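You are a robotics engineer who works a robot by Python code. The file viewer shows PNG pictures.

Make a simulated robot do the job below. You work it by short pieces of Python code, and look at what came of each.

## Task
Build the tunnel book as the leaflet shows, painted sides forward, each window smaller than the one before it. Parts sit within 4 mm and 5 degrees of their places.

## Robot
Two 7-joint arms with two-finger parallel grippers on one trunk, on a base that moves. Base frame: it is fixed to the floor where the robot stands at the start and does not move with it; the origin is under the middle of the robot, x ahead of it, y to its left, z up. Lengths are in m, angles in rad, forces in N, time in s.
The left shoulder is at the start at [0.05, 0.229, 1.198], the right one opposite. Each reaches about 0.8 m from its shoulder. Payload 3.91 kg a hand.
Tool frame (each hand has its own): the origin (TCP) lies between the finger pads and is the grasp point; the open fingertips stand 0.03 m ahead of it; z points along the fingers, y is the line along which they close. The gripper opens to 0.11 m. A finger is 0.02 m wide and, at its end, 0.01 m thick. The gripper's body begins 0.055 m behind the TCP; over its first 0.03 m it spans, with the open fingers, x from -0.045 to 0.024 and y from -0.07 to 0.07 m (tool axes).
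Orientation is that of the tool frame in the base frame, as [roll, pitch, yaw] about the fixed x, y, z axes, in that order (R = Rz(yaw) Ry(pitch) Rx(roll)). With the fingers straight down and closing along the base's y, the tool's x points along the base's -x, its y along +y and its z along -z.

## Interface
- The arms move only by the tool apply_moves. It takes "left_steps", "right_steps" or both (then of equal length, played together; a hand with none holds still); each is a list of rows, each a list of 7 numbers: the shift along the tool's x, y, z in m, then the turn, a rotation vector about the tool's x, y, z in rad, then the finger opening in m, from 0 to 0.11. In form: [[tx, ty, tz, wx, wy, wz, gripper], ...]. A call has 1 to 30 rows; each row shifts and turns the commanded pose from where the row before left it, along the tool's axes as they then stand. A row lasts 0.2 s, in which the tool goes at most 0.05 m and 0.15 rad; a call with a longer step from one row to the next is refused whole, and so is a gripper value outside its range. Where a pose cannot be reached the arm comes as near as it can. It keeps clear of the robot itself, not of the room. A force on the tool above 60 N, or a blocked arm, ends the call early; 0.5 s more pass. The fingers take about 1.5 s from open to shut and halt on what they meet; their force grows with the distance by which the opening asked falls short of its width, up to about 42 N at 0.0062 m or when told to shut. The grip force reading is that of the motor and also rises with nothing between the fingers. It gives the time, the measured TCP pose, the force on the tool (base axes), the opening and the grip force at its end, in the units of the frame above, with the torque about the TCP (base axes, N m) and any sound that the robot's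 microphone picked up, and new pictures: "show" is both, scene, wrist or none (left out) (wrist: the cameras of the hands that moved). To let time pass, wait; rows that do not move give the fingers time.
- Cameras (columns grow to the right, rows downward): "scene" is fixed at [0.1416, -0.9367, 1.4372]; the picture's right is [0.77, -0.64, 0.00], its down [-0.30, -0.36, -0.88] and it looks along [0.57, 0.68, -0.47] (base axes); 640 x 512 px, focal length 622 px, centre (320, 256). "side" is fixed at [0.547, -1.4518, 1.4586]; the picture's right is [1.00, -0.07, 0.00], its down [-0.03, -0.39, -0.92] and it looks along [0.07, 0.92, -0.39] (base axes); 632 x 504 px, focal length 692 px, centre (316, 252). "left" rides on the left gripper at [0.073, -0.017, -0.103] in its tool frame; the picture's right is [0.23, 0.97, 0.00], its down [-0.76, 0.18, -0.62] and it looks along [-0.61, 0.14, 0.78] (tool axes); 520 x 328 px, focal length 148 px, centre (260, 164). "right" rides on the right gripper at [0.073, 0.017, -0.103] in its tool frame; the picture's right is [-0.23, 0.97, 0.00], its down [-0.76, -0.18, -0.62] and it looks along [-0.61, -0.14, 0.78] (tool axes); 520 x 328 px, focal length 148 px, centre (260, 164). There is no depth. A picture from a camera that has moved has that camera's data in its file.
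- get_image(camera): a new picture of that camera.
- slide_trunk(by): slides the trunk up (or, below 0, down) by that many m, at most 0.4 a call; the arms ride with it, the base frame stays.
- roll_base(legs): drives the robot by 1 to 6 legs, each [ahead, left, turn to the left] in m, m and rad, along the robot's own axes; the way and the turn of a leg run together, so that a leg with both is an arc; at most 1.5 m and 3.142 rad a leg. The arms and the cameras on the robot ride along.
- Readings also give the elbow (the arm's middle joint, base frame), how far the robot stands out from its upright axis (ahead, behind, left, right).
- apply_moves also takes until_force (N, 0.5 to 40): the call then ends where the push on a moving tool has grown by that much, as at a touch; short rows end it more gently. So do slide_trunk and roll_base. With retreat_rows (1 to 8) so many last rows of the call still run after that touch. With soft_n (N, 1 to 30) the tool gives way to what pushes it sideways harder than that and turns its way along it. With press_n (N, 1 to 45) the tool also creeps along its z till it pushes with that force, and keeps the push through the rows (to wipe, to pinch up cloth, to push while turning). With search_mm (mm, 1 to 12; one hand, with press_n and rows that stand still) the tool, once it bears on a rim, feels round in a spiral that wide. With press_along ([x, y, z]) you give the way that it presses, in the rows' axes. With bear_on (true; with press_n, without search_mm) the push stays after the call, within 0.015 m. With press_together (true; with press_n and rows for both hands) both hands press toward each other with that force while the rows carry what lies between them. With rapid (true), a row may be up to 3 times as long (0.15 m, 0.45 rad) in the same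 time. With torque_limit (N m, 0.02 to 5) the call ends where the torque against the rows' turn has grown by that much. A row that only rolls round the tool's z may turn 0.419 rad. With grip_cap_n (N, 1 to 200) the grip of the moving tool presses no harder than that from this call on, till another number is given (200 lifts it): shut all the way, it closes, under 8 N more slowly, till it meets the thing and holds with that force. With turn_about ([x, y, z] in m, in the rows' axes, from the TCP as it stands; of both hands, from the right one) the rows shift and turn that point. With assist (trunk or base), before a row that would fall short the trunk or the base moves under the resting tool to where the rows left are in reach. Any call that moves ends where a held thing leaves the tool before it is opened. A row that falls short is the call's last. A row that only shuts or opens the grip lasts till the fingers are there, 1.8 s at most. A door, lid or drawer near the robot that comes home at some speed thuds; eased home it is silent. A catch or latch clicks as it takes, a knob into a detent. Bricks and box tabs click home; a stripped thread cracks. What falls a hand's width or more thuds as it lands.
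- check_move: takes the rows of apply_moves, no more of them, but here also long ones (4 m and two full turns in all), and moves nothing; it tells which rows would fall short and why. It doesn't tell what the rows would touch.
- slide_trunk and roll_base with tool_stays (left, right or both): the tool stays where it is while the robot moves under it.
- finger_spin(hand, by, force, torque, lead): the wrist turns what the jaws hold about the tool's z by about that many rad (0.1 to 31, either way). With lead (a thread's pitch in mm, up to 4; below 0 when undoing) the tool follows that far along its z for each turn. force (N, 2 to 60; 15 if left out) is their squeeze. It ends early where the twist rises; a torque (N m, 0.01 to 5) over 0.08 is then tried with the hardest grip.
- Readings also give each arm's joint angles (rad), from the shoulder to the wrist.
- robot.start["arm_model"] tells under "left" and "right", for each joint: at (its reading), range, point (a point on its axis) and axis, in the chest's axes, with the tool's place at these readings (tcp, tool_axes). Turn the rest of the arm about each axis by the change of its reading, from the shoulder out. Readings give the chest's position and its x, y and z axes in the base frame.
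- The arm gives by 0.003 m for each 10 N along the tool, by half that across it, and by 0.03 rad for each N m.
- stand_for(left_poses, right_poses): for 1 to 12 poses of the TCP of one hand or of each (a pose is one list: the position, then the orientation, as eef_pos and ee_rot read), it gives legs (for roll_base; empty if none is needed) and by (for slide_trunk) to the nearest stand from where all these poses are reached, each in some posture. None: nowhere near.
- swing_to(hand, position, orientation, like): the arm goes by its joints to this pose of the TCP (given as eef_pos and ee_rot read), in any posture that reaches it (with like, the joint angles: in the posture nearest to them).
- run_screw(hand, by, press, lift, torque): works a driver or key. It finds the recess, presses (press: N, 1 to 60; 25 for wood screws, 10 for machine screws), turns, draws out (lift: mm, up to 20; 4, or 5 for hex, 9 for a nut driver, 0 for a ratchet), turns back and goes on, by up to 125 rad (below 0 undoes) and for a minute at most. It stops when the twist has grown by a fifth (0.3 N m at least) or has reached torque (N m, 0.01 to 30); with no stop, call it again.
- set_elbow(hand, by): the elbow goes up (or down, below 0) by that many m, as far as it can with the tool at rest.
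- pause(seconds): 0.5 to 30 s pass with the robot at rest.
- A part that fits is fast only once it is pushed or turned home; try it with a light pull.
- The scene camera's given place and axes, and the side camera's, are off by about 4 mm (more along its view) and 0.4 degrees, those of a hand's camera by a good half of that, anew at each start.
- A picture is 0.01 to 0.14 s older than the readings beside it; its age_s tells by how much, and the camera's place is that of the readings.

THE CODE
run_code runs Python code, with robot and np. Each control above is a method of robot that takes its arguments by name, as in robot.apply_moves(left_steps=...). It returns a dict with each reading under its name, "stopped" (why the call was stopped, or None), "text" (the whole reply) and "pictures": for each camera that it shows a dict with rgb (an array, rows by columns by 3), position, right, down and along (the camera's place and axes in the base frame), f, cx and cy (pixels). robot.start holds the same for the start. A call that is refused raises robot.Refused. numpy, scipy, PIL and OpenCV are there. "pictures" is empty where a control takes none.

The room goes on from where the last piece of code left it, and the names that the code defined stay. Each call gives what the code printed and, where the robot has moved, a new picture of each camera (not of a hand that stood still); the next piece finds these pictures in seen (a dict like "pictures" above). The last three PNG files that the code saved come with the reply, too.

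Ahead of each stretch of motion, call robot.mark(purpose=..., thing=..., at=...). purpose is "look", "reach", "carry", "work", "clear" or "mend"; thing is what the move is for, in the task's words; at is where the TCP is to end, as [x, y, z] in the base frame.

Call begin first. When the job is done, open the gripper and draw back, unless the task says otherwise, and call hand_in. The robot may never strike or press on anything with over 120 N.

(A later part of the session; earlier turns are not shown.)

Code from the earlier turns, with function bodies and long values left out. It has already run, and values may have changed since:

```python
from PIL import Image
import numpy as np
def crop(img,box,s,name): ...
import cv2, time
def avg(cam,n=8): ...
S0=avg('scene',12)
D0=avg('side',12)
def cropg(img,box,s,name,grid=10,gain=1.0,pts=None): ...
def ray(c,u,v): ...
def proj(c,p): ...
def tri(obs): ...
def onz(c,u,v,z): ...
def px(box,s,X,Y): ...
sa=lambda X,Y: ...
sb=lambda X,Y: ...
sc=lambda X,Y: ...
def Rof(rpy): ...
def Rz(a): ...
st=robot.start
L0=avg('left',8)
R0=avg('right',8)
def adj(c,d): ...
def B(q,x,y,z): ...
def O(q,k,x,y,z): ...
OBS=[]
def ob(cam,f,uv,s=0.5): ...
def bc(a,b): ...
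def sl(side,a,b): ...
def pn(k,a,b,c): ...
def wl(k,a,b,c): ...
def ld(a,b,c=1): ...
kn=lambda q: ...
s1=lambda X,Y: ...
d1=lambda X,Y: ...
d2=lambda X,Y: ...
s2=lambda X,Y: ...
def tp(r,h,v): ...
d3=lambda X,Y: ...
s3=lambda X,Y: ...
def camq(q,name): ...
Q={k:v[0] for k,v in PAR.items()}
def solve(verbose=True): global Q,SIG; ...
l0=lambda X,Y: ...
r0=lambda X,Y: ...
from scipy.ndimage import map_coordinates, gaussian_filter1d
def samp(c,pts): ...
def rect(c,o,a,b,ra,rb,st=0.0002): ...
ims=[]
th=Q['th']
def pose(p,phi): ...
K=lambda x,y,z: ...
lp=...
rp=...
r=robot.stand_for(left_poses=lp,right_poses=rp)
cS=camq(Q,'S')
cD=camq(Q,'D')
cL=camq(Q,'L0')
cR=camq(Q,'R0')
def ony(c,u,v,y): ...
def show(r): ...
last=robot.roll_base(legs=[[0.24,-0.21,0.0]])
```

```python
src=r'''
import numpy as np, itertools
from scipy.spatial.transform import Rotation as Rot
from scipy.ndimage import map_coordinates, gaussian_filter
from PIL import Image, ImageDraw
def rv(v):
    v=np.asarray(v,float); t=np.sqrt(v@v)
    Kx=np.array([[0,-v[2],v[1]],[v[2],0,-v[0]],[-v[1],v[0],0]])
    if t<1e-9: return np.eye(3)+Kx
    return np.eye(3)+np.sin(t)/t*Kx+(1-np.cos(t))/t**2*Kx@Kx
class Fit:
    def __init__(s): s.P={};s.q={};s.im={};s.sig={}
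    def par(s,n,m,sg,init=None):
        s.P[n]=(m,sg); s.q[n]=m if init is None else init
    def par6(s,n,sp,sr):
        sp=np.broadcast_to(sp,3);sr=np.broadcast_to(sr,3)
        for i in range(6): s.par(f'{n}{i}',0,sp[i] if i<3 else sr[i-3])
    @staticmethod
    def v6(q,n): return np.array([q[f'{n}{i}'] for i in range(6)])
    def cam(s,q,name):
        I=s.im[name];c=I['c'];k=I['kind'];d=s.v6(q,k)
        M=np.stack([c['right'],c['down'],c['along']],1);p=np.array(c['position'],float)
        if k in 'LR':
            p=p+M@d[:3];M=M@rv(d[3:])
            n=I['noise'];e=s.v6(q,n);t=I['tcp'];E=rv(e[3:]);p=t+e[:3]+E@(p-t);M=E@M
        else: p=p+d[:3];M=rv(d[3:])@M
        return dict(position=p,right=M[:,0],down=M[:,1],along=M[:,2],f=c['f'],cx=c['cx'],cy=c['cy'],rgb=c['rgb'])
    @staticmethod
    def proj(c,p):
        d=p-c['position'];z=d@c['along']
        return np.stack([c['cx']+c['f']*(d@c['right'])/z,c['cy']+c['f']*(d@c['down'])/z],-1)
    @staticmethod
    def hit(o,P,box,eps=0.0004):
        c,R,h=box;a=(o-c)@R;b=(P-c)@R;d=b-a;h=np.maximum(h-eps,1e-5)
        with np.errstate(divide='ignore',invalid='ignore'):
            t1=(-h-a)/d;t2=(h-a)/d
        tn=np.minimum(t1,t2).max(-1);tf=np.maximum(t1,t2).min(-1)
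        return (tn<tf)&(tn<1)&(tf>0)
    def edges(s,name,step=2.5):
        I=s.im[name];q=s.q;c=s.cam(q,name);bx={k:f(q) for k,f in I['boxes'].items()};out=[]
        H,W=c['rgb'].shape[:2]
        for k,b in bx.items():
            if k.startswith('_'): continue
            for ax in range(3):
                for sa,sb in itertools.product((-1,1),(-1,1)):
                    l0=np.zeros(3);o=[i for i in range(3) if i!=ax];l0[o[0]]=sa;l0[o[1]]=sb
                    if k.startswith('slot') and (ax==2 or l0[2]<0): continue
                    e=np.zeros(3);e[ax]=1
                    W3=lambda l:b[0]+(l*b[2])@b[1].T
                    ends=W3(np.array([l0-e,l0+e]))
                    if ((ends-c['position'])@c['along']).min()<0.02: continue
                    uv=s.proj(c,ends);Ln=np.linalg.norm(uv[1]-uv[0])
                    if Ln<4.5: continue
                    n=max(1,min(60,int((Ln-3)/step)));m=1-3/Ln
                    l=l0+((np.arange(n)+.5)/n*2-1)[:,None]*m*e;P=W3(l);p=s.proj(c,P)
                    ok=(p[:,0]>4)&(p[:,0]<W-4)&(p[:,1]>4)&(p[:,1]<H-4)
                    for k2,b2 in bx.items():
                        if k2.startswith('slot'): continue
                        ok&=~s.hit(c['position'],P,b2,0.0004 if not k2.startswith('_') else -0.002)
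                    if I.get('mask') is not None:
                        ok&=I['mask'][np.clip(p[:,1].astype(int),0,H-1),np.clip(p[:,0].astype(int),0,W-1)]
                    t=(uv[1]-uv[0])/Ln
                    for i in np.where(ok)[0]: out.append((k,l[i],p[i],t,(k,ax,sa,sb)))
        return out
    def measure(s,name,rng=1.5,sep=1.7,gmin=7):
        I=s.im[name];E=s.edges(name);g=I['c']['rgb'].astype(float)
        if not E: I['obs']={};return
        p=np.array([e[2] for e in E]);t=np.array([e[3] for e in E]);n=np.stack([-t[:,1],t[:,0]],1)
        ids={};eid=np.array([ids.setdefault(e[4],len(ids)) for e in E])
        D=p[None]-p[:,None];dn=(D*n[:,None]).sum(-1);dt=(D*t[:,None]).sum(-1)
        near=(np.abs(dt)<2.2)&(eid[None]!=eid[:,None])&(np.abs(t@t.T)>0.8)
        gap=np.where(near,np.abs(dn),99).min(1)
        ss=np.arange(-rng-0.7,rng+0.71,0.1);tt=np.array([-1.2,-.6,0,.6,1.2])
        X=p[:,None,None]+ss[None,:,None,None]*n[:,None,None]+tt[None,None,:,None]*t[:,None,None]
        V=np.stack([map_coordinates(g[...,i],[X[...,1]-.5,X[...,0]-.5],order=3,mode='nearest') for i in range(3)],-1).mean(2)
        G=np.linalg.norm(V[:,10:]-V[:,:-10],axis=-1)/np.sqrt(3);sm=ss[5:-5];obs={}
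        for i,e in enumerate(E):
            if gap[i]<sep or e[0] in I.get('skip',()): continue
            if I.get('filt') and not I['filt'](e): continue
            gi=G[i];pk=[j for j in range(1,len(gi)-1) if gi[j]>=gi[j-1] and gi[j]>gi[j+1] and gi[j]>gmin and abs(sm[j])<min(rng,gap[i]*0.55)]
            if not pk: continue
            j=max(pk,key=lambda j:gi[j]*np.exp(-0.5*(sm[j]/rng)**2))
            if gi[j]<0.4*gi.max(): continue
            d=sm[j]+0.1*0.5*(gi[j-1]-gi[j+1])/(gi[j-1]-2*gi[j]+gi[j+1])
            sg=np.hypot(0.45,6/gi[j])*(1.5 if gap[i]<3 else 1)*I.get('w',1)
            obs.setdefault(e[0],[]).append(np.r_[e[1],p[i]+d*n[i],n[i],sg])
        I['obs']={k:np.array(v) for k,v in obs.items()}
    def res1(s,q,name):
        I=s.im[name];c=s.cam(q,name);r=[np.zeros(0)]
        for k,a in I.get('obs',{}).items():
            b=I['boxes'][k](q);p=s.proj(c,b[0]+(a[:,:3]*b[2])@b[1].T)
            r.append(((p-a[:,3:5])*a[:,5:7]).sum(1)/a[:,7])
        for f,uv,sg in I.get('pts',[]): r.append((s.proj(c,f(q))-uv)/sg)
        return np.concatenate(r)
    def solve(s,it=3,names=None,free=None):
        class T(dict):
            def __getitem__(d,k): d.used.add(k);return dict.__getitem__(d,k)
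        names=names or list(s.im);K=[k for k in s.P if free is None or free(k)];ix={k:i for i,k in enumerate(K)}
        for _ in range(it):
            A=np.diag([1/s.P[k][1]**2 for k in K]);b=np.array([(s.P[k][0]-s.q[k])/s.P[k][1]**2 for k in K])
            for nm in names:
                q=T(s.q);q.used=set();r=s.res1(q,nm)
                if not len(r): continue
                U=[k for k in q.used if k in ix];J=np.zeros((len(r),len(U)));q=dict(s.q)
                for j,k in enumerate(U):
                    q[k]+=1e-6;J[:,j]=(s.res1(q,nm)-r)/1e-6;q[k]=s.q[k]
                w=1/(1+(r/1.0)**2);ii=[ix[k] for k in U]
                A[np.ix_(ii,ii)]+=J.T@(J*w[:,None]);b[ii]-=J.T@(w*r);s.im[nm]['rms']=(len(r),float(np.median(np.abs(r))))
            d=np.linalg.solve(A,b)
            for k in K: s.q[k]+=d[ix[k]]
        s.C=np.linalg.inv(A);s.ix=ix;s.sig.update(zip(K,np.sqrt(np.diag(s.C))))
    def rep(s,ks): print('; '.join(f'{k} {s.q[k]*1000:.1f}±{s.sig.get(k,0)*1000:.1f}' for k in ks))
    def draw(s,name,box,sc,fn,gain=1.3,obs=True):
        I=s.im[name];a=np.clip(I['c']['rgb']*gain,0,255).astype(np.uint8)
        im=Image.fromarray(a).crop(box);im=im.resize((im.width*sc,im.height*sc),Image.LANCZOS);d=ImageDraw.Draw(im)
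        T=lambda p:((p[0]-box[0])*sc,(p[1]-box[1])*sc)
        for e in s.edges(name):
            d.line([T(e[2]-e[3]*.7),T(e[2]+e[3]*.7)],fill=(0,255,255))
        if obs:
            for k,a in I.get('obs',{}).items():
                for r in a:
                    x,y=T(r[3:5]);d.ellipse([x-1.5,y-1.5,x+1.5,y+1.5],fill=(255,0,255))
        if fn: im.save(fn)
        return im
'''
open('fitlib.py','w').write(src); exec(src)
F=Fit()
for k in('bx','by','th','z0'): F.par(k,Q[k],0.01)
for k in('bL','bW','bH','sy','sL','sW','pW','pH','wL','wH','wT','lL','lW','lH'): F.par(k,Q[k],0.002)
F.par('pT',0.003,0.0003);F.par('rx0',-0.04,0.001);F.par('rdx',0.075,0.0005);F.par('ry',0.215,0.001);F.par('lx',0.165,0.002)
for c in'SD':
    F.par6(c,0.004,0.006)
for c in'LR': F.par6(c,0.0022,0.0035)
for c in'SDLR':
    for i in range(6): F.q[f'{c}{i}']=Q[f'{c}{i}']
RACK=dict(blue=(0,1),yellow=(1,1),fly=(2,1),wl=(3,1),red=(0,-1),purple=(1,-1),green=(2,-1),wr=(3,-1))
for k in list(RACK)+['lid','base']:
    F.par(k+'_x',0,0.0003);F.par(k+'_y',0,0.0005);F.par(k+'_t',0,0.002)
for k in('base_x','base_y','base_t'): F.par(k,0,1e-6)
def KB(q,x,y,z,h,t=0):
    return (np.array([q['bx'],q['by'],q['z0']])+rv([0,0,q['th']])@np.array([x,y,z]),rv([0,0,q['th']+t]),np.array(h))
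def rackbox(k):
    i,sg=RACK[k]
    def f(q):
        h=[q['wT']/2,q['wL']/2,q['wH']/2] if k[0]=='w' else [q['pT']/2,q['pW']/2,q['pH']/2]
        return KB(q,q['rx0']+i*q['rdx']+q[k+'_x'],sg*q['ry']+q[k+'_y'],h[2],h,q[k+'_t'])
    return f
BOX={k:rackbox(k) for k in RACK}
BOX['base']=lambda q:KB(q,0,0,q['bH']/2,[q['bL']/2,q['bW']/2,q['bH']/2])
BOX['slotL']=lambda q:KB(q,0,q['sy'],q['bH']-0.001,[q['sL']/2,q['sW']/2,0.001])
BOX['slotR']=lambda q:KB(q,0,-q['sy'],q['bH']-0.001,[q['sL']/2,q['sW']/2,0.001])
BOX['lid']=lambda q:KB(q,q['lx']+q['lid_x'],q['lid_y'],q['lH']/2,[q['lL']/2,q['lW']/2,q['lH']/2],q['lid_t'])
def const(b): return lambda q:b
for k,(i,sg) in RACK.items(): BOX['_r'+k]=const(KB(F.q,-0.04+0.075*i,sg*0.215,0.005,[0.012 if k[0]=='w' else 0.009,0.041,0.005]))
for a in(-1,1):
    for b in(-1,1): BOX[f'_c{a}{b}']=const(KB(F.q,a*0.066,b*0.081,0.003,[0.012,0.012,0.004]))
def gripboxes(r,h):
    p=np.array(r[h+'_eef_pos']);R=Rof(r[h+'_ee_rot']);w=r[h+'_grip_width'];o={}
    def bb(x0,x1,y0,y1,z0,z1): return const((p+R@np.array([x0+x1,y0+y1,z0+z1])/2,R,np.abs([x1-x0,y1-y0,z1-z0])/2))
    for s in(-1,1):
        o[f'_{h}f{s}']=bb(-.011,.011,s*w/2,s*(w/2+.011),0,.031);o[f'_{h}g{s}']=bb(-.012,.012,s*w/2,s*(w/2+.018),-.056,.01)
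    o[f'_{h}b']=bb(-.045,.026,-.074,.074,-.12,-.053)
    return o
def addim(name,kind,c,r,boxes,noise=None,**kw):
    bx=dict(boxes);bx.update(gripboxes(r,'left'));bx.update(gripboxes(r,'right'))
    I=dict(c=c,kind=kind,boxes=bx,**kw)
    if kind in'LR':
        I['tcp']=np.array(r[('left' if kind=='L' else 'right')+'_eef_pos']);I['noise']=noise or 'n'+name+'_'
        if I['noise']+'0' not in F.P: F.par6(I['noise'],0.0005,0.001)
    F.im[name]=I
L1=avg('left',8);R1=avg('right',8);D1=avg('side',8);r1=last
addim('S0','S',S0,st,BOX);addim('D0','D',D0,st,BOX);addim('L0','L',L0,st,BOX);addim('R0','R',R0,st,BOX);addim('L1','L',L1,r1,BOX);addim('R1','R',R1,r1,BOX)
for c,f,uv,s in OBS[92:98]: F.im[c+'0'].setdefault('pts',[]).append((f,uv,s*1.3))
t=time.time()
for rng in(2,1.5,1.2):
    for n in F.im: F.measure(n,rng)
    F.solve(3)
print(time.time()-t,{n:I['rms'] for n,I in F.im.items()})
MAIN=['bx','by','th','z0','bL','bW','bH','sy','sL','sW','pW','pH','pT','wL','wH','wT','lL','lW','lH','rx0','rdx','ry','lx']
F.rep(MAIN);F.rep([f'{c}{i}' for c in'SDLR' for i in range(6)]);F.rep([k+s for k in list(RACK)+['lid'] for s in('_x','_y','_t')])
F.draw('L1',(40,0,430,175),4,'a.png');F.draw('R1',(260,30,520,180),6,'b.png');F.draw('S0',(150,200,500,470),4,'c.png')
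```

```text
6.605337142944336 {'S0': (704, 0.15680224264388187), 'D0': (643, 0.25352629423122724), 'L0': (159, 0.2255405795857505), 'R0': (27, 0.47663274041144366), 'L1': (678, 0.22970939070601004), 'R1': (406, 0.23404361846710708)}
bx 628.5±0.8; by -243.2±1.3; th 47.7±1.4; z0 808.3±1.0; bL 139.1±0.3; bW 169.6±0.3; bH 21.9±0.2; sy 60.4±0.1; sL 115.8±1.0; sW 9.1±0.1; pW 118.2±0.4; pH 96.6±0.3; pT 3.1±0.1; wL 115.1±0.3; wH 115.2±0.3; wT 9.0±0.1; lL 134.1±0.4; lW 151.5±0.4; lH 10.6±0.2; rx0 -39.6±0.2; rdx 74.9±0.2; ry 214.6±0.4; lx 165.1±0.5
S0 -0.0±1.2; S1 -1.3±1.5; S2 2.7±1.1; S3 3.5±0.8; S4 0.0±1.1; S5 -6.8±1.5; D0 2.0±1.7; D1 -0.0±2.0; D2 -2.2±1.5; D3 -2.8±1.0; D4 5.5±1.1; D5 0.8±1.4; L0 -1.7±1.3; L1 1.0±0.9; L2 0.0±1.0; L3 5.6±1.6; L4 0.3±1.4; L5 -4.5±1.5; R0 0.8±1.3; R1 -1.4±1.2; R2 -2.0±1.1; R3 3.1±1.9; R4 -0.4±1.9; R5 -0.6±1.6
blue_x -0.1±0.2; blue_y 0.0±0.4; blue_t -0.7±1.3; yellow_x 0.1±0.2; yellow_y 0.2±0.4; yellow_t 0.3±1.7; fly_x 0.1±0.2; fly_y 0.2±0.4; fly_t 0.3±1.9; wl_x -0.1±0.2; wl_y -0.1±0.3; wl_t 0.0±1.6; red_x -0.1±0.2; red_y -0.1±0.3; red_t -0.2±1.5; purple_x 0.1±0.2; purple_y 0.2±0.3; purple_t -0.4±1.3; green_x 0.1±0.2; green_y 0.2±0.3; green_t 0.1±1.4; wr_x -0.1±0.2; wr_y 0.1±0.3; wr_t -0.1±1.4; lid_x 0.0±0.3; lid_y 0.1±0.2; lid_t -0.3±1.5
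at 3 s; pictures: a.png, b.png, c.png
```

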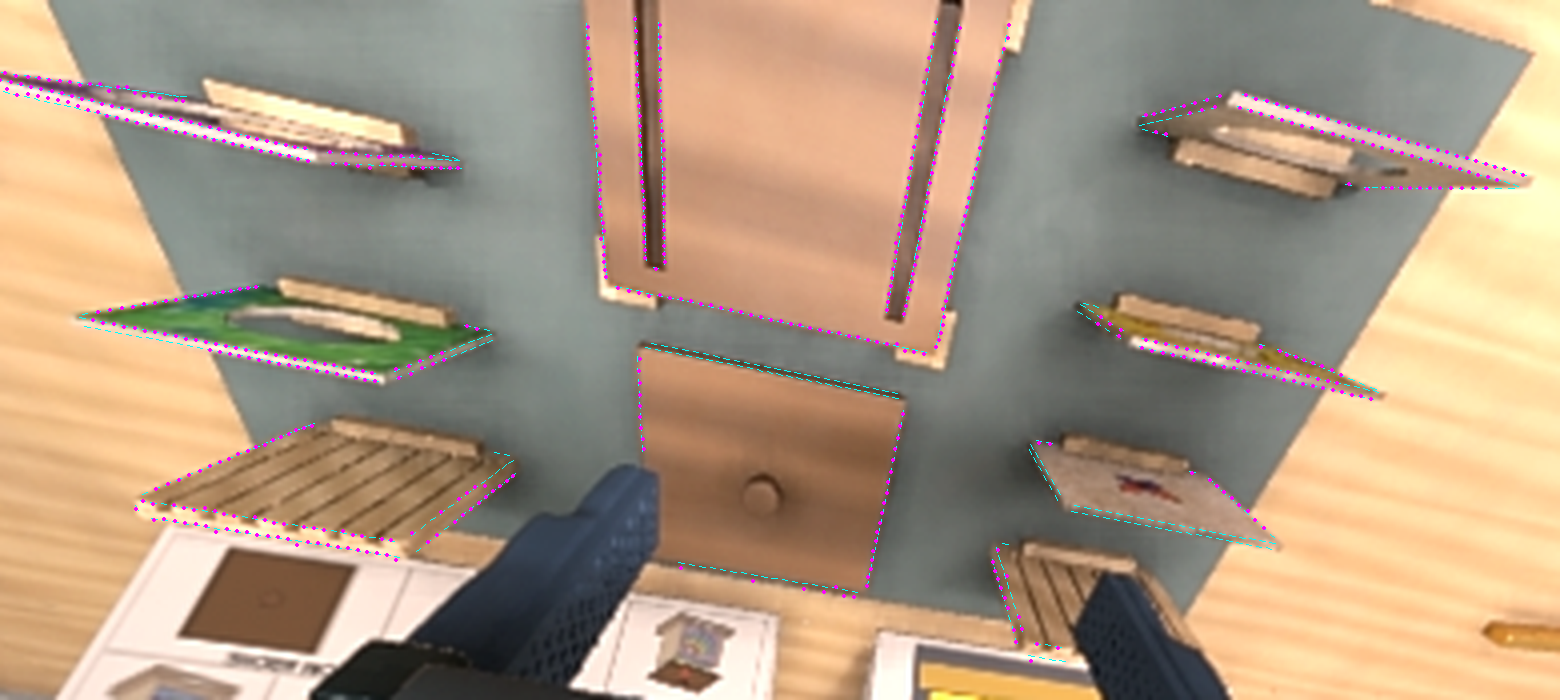

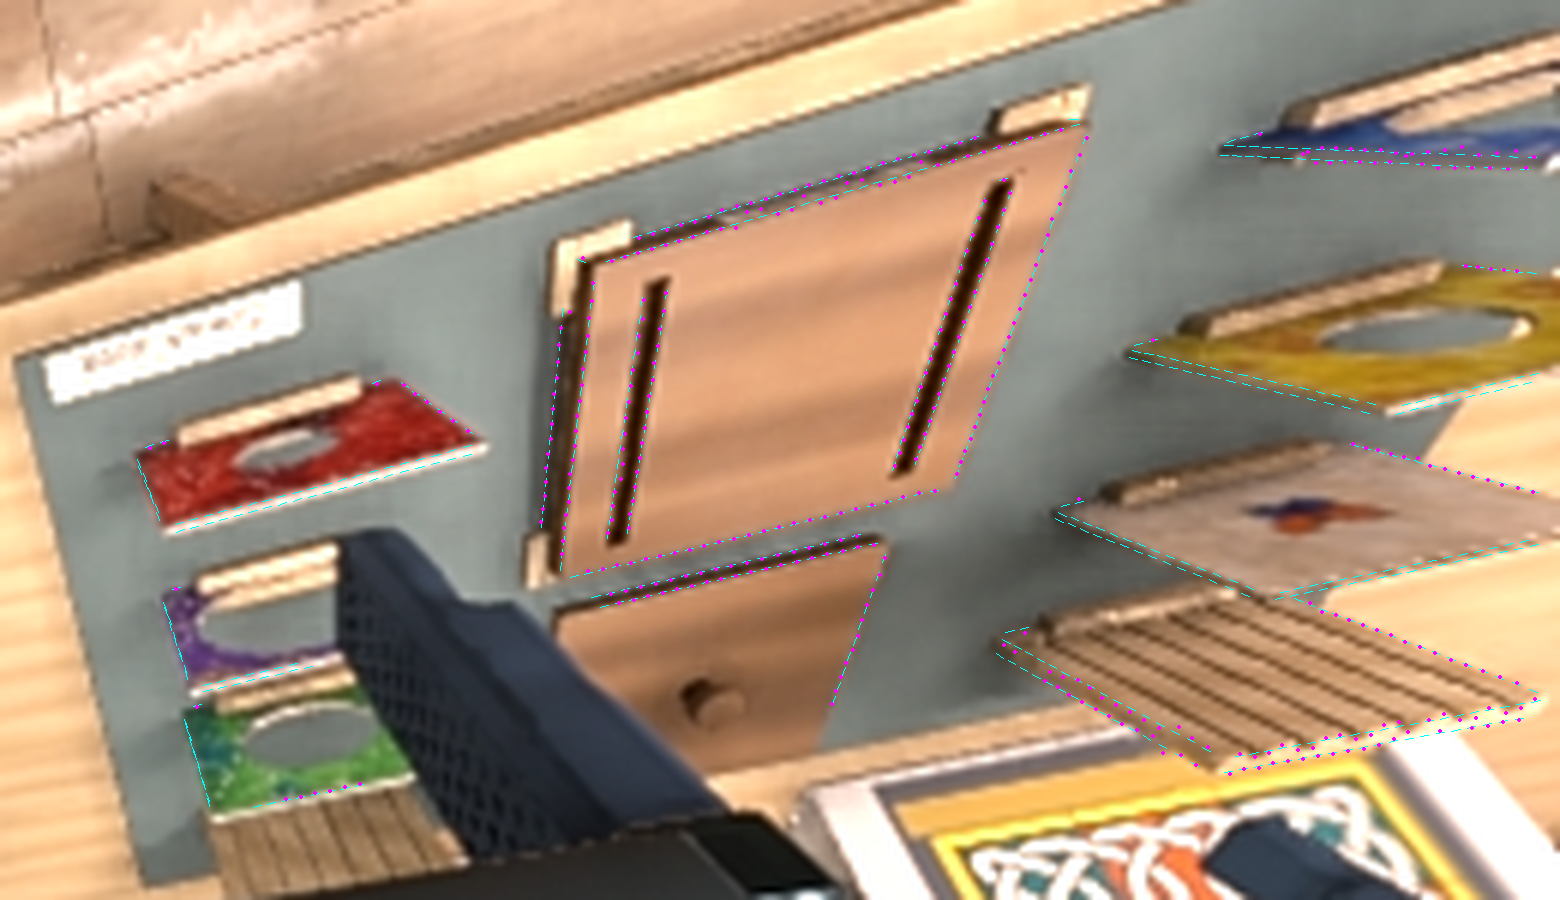

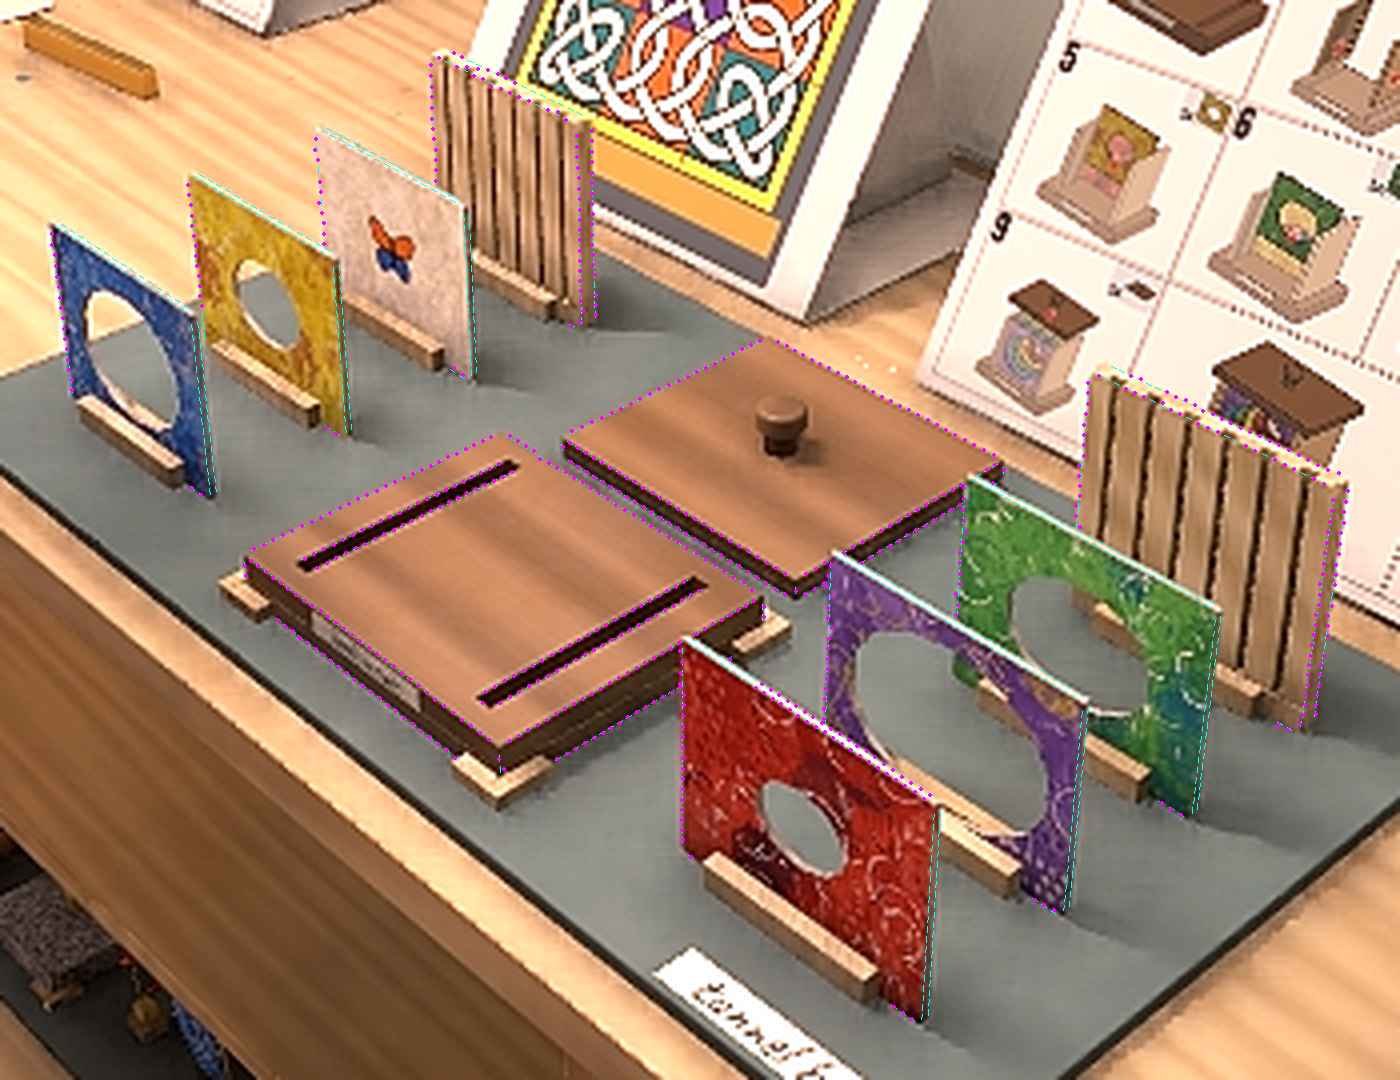

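```python
from scipy.spatial.transform import Slerp
def K(x,y,z): return KB(F.q,x,y,z,[0,0,0])[0]
def toK(p): return Rz(-F.q['th'])@(np.array(p)-K(0,0,0))
def TR(deg): return Rof([np.pi,0,F.q['th']+np.radians(deg)])
def cur(h,r=None):
    r=r or last; return np.array(r[h+'_eef_pos']),Rof(r[h+'_ee_rot'])
def show(r,hs=('left','right')):
    for h in hs:
        p,R=cur(h,r); Rk=Rz(-F.q['th'])@R
        yaw=np.degrees(np.arctan2(Rk[1,0],Rk[0,0]))%360
        print(h,'kit',np.round(toK(p)*1000,1),'yaw %.2f'%yaw,'zlean(mrad)',np.round(Rk[:2,2]*1000,1),'Fk',np.round(Rz(-F.q['th'])@r[h+'_force'],1),'M',r[h+'_moment'],'w',r[h+'_grip_width'],'gf',r[h+'_grip_force'],'j',r[h+'_joint angles'])
    print('stopped:',r['stopped'],'t',r.get('time_s'))
    for l in r['text'].split('\n'):
        if not any(l.startswith(s) for s in('left_eef','left_ee_','left_force:','left_moment','left_grip','left_joint','left_elbow','right_eef','right_ee_','right_force:','right_moment','right_grip','right_joint','right_elbow','time_s','trunk travel','stands out','chest','robot x')): print('  |',l)
def rounded(pts,rad=0.03):
    pts=[np.array(p,float) for p in pts];out=[pts[0]]
    for i in range(1,len(pts)-1):
        a,b,c=pts[i-1:i+2];r_=rad[i-1] if np.ndim(rad) else rad
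        la,lc=np.linalg.norm(a-b),np.linalg.norm(c-b)
        ra=min(r_,la*(1 if i==1 else .5));rc=min(r_,lc*(1 if i==len(pts)-2 else .5))
        A=b+(a-b)/la*ra;Cc=b+(c-b)/lc*rc
        for t in np.linspace(0,1,20): out.append((1-t)**2*A+2*t*(1-t)*b+t*t*Cc)
    out.append(pts[-1]);out=np.array(out);s=np.r_[0,np.cumsum(np.linalg.norm(np.diff(out,axis=0),axis=1))]
    return out,s
def ease(n,a=0.25):
    t=np.linspace(0,1,1001);v=np.minimum(1,np.minimum(t,1-t)/a+1e-3);s=np.cumsum(v);s=(s-s[0])/(s[-1]-s[0])
    return np.interp(np.arange(n+1)/n,t,s)
def plan(h,way,R1,n,g,rad=0.03,rot=(0,1),start=None):
    p0,R0=start or cur(h);P,s=rounded([p0]+list(way),rad);u=ease(n)
    ps=np.stack([np.interp(u*s[-1],s,P[:,i]) for i in range(3)],1)
    w=Rot.from_matrix(R0.T@R1).as_rotvec();f=np.clip((u-rot[0])/(rot[1]-rot[0]),0,1)
    Rs=[R0@rv(w*x) for x in f];rows=[]
    for i in range(n):
        gi=g(u[i+1]) if callable(g) else g
        rows.append([float(x) for x in np.r_[Rs[i].T@(ps[i+1]-ps[i]),Rot.from_matrix(Rs[i].T@Rs[i+1]).as_rotvec(),gi]])
    a=np.array(rows);assert np.linalg.norm(a[:,:3],axis=1).max()<=0.05 and np.linalg.norm(a[:,3:6],axis=1).max()<=0.15,(np.linalg.norm(a[:,:3],axis=1).max(),np.linalg.norm(a[:,3:6],axis=1).max())
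    return rows
def rack(k,z): 
    i,sg=RACK[k];q=F.q;return K(q['rx0']+i*q['rdx']+q[k+'_x'],sg*q['ry']+q[k+'_y'],z)
lr=plan('left',[rack('wl',0.225),rack('wl',0.17)],TR(270),17,0.035,rad=0.06)
rr=plan('right',[rack('wr',0.235),rack('wr',0.17)],TR(270),17,0.035,rad=0.08)
print(robot.check_move(left_steps=lr,right_steps=rr)['text'])
```

```text
every row is in reach
at 3 s; pictures: scene, side
```

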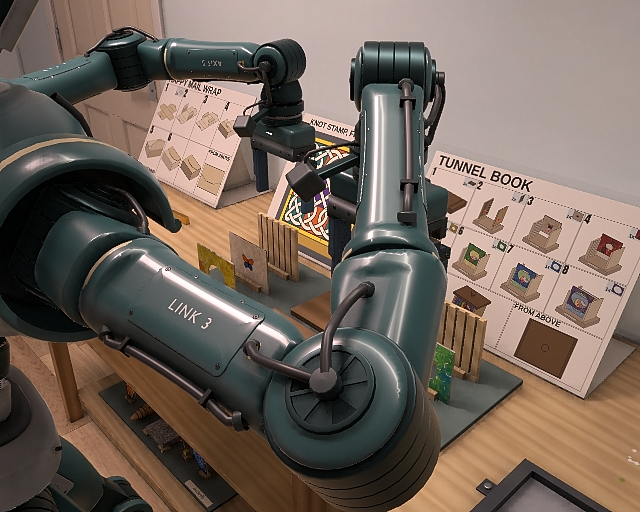

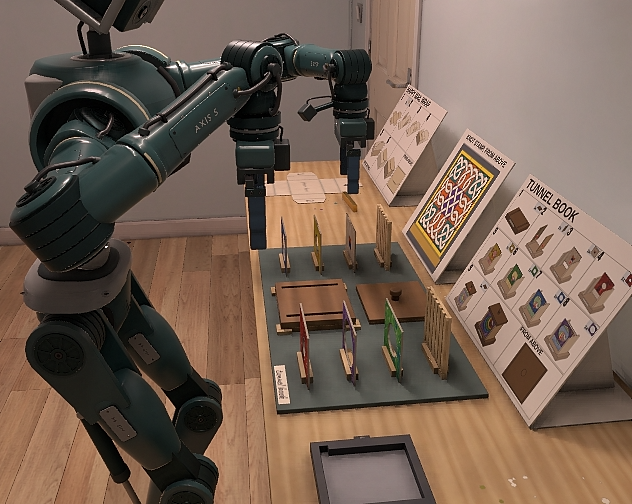

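```python
robot.mark(purpose='reach',thing='side walls',at=[float(x) for x in rack('wl',0.17)])
last=robot.apply_moves(left_steps=lr,right_steps=rr);show(last)
r2=last;L2=avg('left',6);R2=avg('right',6);D2=avg('side',6);S2=avg('scene',6)
addim('L2','L',L2,r2,BOX);addim('R2','R',R2,r2,BOX)
for rng in(2.5,1.5,1.2):
    for n in('L2','R2'): F.measure(n,rng)
    F.solve(3)
print({n:I['rms'] for n,I in F.im.items()})
F.rep(MAIN);F.rep([f'{c}{i}' for c in'SDLR' for i in range(6)]);F.rep([f'n{c}_{i}' for c in('L2','R2') for i in range(6)])
F.draw('L2',(130,0,450,200),5,'a.png');F.draw('R2',(100,0,420,200),5,'b.png')
```

```text
left kit [183.5 214.6 169.4] yaw 270.29 zlean(mrad) [1.6 6. ] Fk [ 0.4 -1.   0. ] M [-0.01, -0.01, -0.02] w 0.0349 gf 0.1 j [1.581, 0.536, -1.689, 1.274, -1.532, 1.468, -0.787]
right kit [ 184.6 -215.7  170.3] yaw 270.18 zlean(mrad) [-0.6 -2. ] Fk [0.  0.  0.2] M [0.01, -0.02, -0.01] w 0.0353 gf 0.0 j [1.379, 0.581, -1.318, 1.161, 1.365, -1.642, -1.066]
stopped: None t 6.5
  | left joints allow a turn about the tool's z of: [2.094, -3.84]
  | right joints allow a turn about the tool's z of: [4.189, -1.92]
{'S0': (704, 0.19791938229203954), 'D0': (643, 0.26490492942360905), 'L0': (159, 0.25376139146089427), 'R0': (27, 0.4129456167749897), 'L1': (678, 0.23366531590433265), 'R1': (406, 0.2547523111858426), 'L2': (300, 0.2732327524596958), 'R2': (503, 0.16525164535415066)}
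bx 629.3±0.3; by -242.3±0.4; th 47.9±1.1; z0 807.2±0.8; bL 139.3±0.2; bW 170.0±0.2; bH 21.8±0.1; sy 60.6±0.1; sL 114.9±0.7; sW 9.3±0.1; pW 118.4±0.3; pH 97.8±0.2; pT 3.1±0.1; wL 115.5±0.3; wH 115.4±0.2; wT 9.0±0.1; lL 134.0±0.4; lW 151.9±0.3; lH 10.5±0.2; rx0 -40.0±0.2; rdx 75.0±0.1; ry 215.2±0.3; lx 165.1±0.4
S0 1.8±1.1; S1 -2.9±1.2; S2 3.8±1.0; S3 3.6±0.7; S4 2.0±0.9; S5 -5.3±1.1; D0 3.2±1.5; D1 -1.7±1.6; D2 -1.4±1.4; D3 -3.2±0.9; D4 5.9±1.0; D5 1.2±1.1; L0 -0.9±0.5; L1 1.6±0.6; L2 1.1±0.7; L3 7.5±1.3; L4 0.7±1.0; L5 -3.6±1.1; R0 0.6±0.7; R1 -0.8±0.8; R2 -0.1±0.8; R3 4.1±1.2; R4 2.1±1.2; R5 -0.3±1.2
nL2_0 -0.0±0.5; nL2_1 -0.2±0.5; nL2_2 -0.8±0.4; nL2_3 -1.0±0.9; nL2_4 0.7±0.9; nL2_5 -0.4±0.8; nR2_0 -0.1±0.4; nR2_1 0.4±0.4; nR2_2 0.0±0.4; nR2_3 0.5±0.9; nR2_4 0.5±0.9; nR2_5 -0.3±0.8
at 7 s; pictures: scene, right, left, side, a.png, b.png
```

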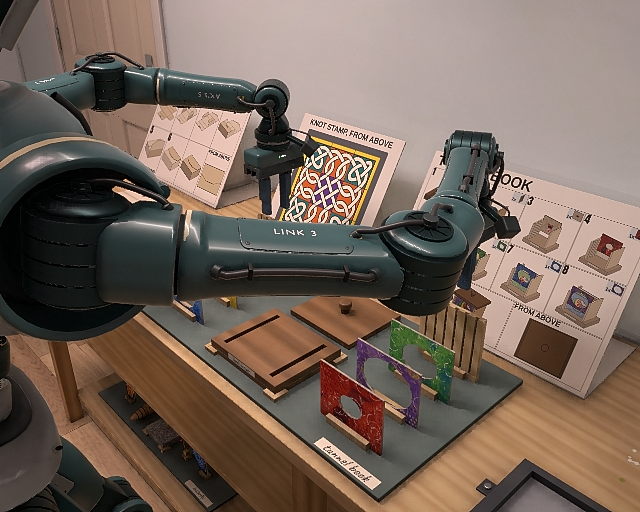

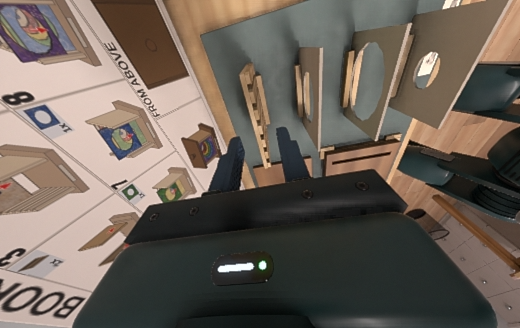

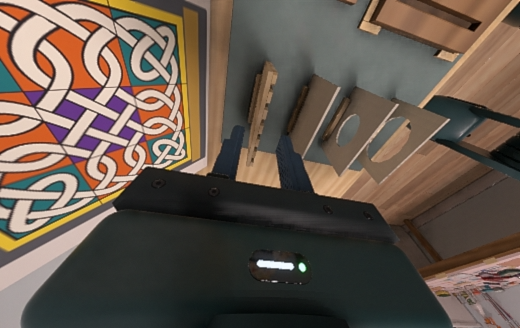

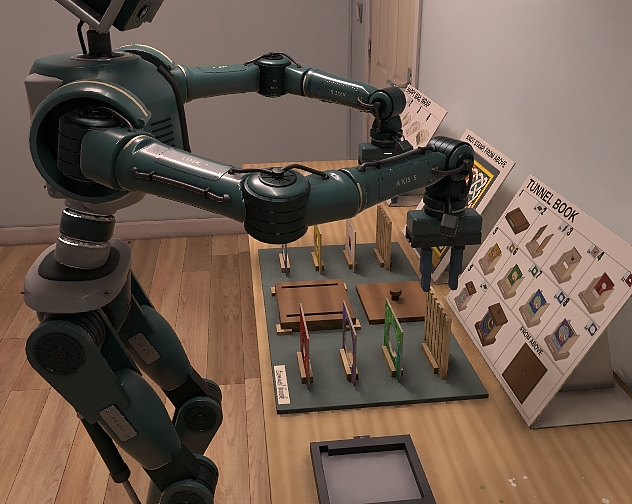

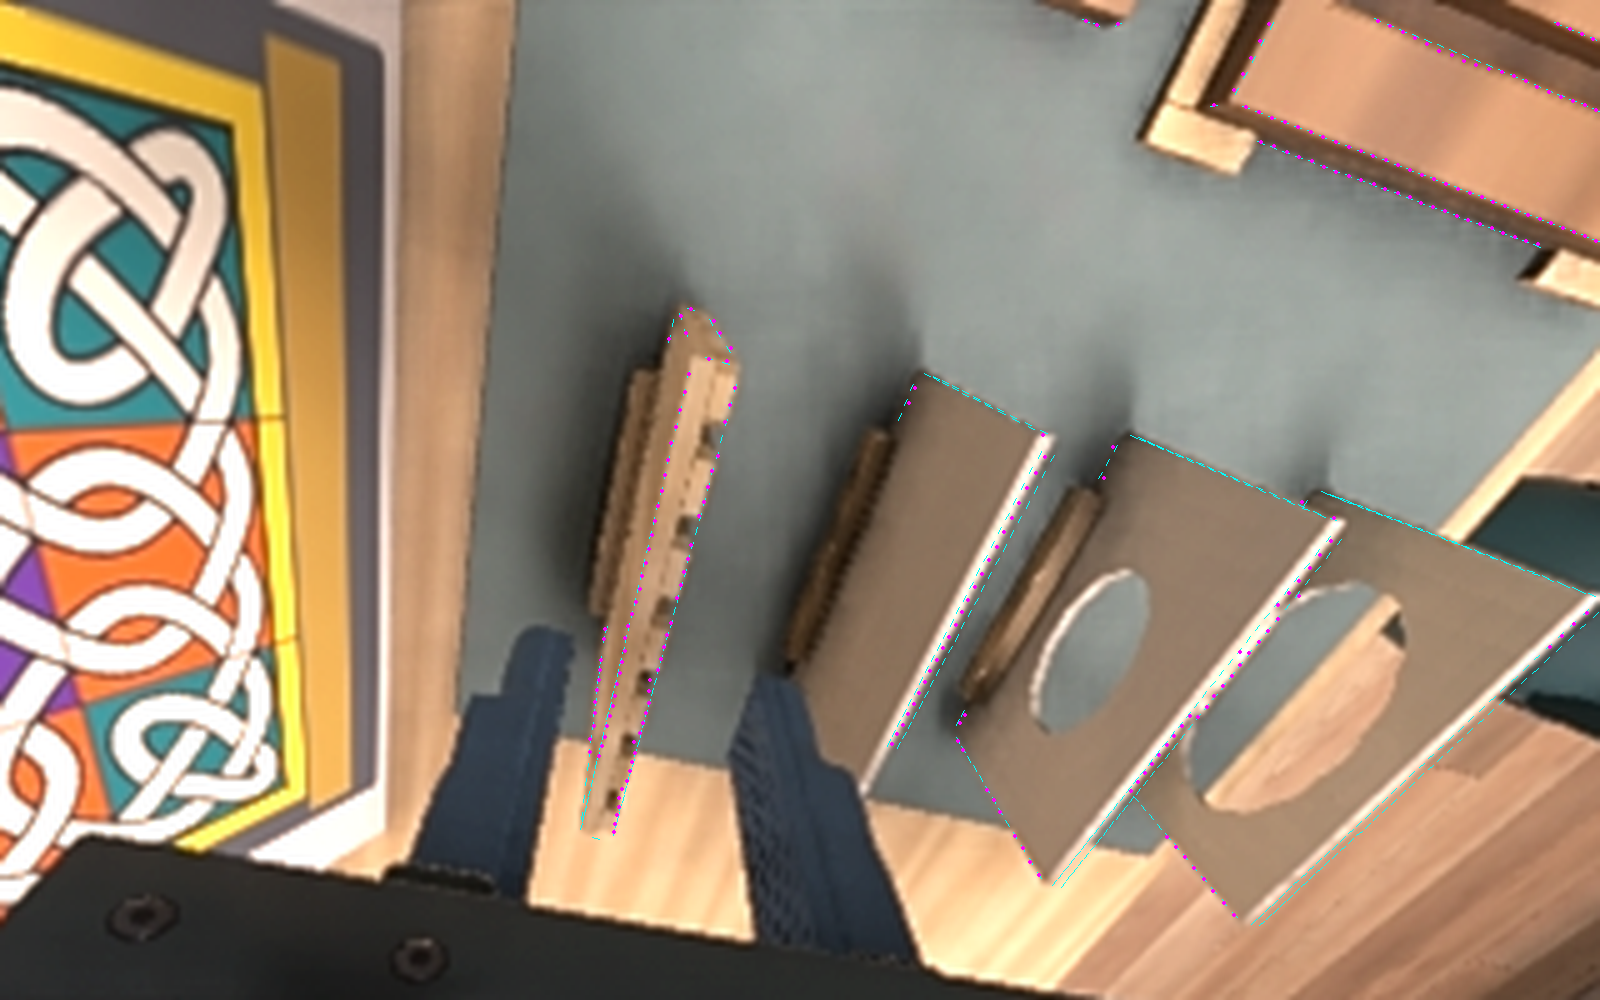

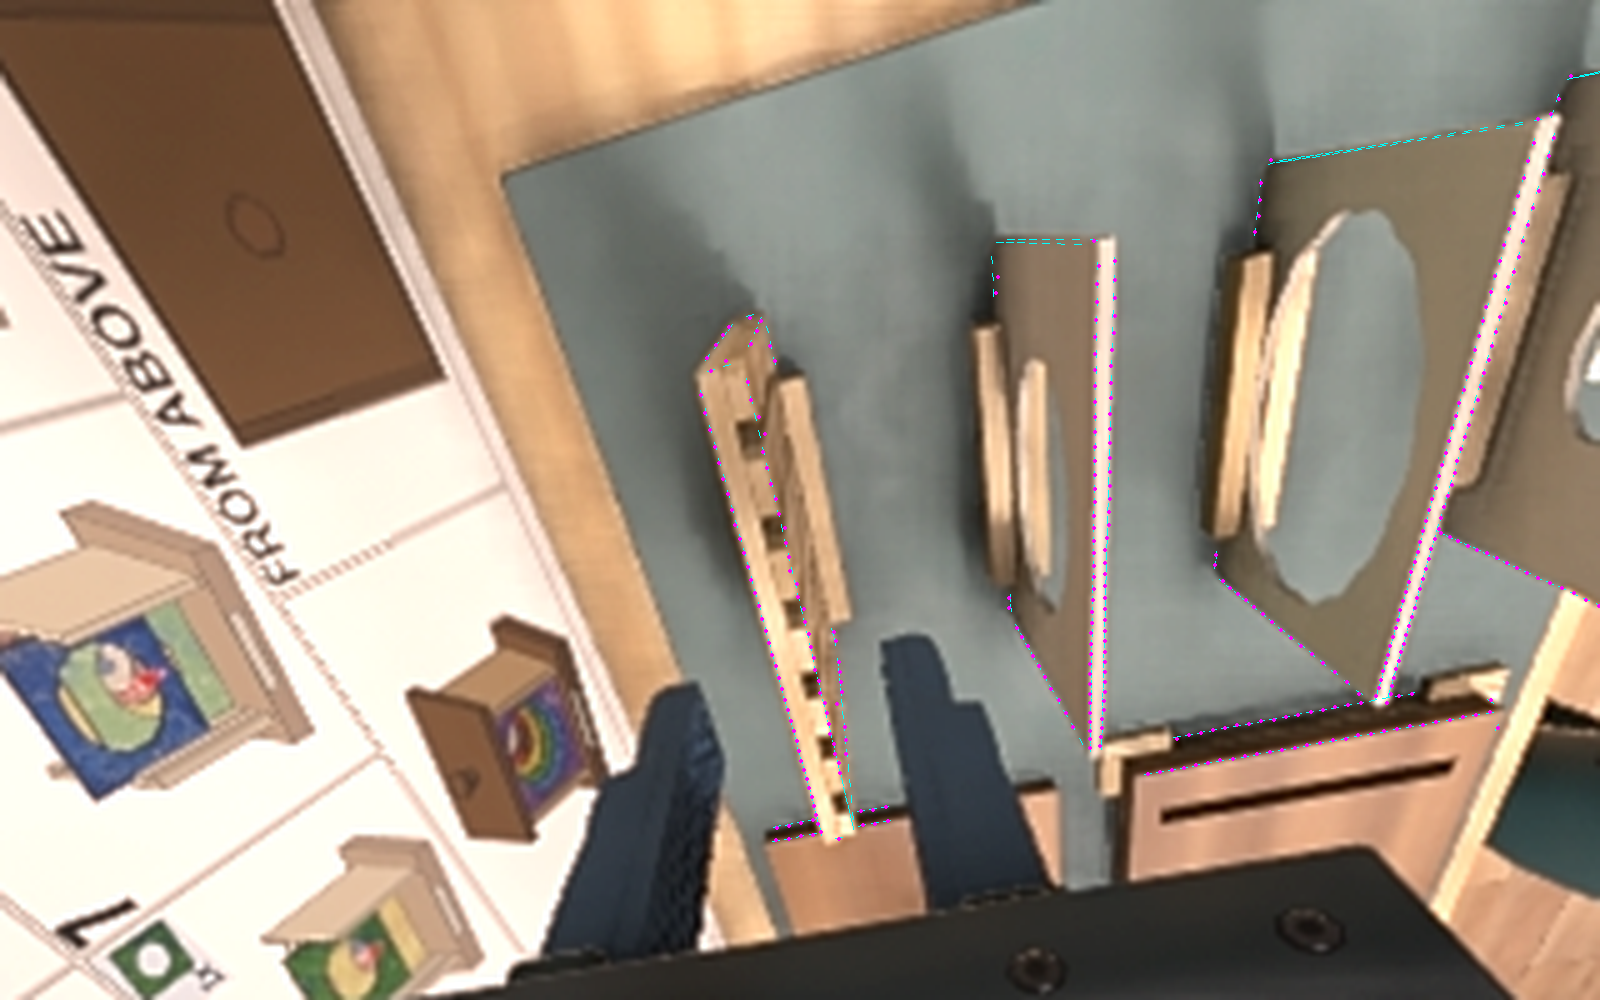

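```python
F.im['L2']['skip']=('fly','yellow','blue');F.measure('L2',1.5);F.solve(4)
F.rep(MAIN)
F.im['L2']['skip']=()
for rng in(1.5,1.2,1.2):
    for n in F.im: F.measure(n,rng)
    F.solve(3)
print({n:I['rms'] for n,I in F.im.items()})
F.rep(MAIN);F.rep([f'{c}{i}' for c in'SDLR' for i in range(6)]);F.rep([f'n{c}_{i}' for c in('L2','R2') for i in range(6)])
F.rep([k+s for k in list(RACK)+['lid'] for s in('_x','_y','_t')])
F.draw('L2',(220,0,450,200),7,'a.png');show(last)
cropg(R2['rgb'],(0,60,230,290),6,'b.png',grid=0,gain=1.15)
```

```text
bx 629.5±0.3; by -242.6±0.4; th 48.2±1.1; z0 807.6±0.8; bL 139.5±0.2; bW 170.0±0.2; bH 21.8±0.1; sy 60.6±0.1; sL 115.4±0.7; sW 9.3±0.1; pW 118.6±0.3; pH 97.0±0.3; pT 3.2±0.1; wL 115.4±0.3; wH 115.5±0.2; wT 9.0±0.1; lL 134.3±0.4; lW 151.9±0.3; lH 10.6±0.2; rx0 -39.7±0.2; rdx 75.0±0.1; ry 215.1±0.3; lx 165.3±0.4
{'S0': (720, 0.16230583629616183), 'D0': (655, 0.2571280450222031), 'L0': (166, 0.25941551038473043), 'R0': (28, 0.42590238763306487), 'L1': (680, 0.21771140581955306), 'R1': (410, 0.26052426559252473), 'L2': (355, 0.15841244357883646), 'R2': (508, 0.1634246044000694)}
bx 629.5±0.3; by -242.6±0.4; th 48.3±1.1; z0 807.5±0.8; bL 139.5±0.2; bW 170.0±0.2; bH 21.9±0.1; sy 60.6±0.1; sL 115.5±0.6; sW 9.3±0.1; pW 118.7±0.3; pH 96.9±0.2; pT 3.2±0.1; wL 115.4±0.3; wH 115.4±0.2; wT 9.0±0.1; lL 134.0±0.3; lW 151.9±0.3; lH 10.6±0.2; rx0 -39.7±0.2; rdx 75.0±0.1; ry 215.0±0.3; lx 165.1±0.4
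S0 0.7±1.1; S1 -2.7±1.2; S2 3.8±1.0; S3 3.4±0.7; S4 0.7±0.9; S5 -6.0±1.1; D0 3.7±1.5; D1 -2.3±1.6; D2 -1.7±1.4; D3 -2.8±0.9; D4 5.4±1.0; D5 1.6±1.1; L0 -0.9±0.5; L1 1.5±0.6; L2 0.1±0.7; L3 4.8±1.3; L4 0.3±1.0; L5 -4.7±1.1; R0 0.1±0.7; R1 -1.2±0.8; R2 0.1±0.8; R3 2.8±1.2; R4 2.3±1.2; R5 0.3±1.2
nL2_0 -0.1±0.5; nL2_1 -0.3±0.5; nL2_2 0.2±0.4; nL2_3 0.0±0.9; nL2_4 -0.2±0.9; nL2_5 0.0±0.8; nR2_0 -0.0±0.4; nR2_1 0.5±0.4; nR2_2 -0.2±0.4; nR2_3 0.6±0.9; nR2_4 0.4±0.9; nR2_5 -0.1±0.8
blue_x -0.1±0.2; blue_y 0.1±0.3; blue_t -0.7±1.2; yellow_x 0.1±0.2; yellow_y 0.1±0.3; yellow_t 0.3±1.6; fly_x 0.0±0.2; fly_y -0.0±0.3; fly_t 0.0±1.7; wl_x -0.1±0.2; wl_y -0.1±0.3; wl_t -0.1±1.3; red_x -0.0±0.2; red_y -0.0±0.3; red_t -0.5±1.2; purple_x 0.0±0.1; purple_y 0.0±0.2; purple_t -0.4±1.1; green_x 0.1±0.2; green_y -0.0±0.3; green_t 0.1±1.2; wr_x 0.0±0.2; wr_y 0.0±0.3; wr_t 0.3±1.2; lid_x 0.0±0.3; lid_y -0.0±0.2; lid_t -0.1±1.5
left kit [182.5 214.  170.2] yaw 270.26 zlean(mrad) [1.6 6. ] Fk [ 0.4 -1.   0. ] M [-0.01, -0.01, -0.02] w 0.0349 gf 0.1 j [1.581, 0.536, -1.689, 1.274, -1.532, 1.468, -0.787]
right kit [ 183.3 -216.3  171.1] yaw 270.14 zlean(mrad) [-0.6 -2. ] Fk [0.  0.  0.2] M [0.01, -0.02, -0.01] w 0.0353 gf 0.0 j [1.379, 0.581, -1.318, 1.161, 1.365, -1.642, -1.066]
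stopped: None t 6.5
  | left joints allow a turn about the tool's z of: [2.094, -3.84]
  | right joints allow a turn about the tool's z of: [4.189, -1.92]
at 7 s; pictures: a.png, b.png
```

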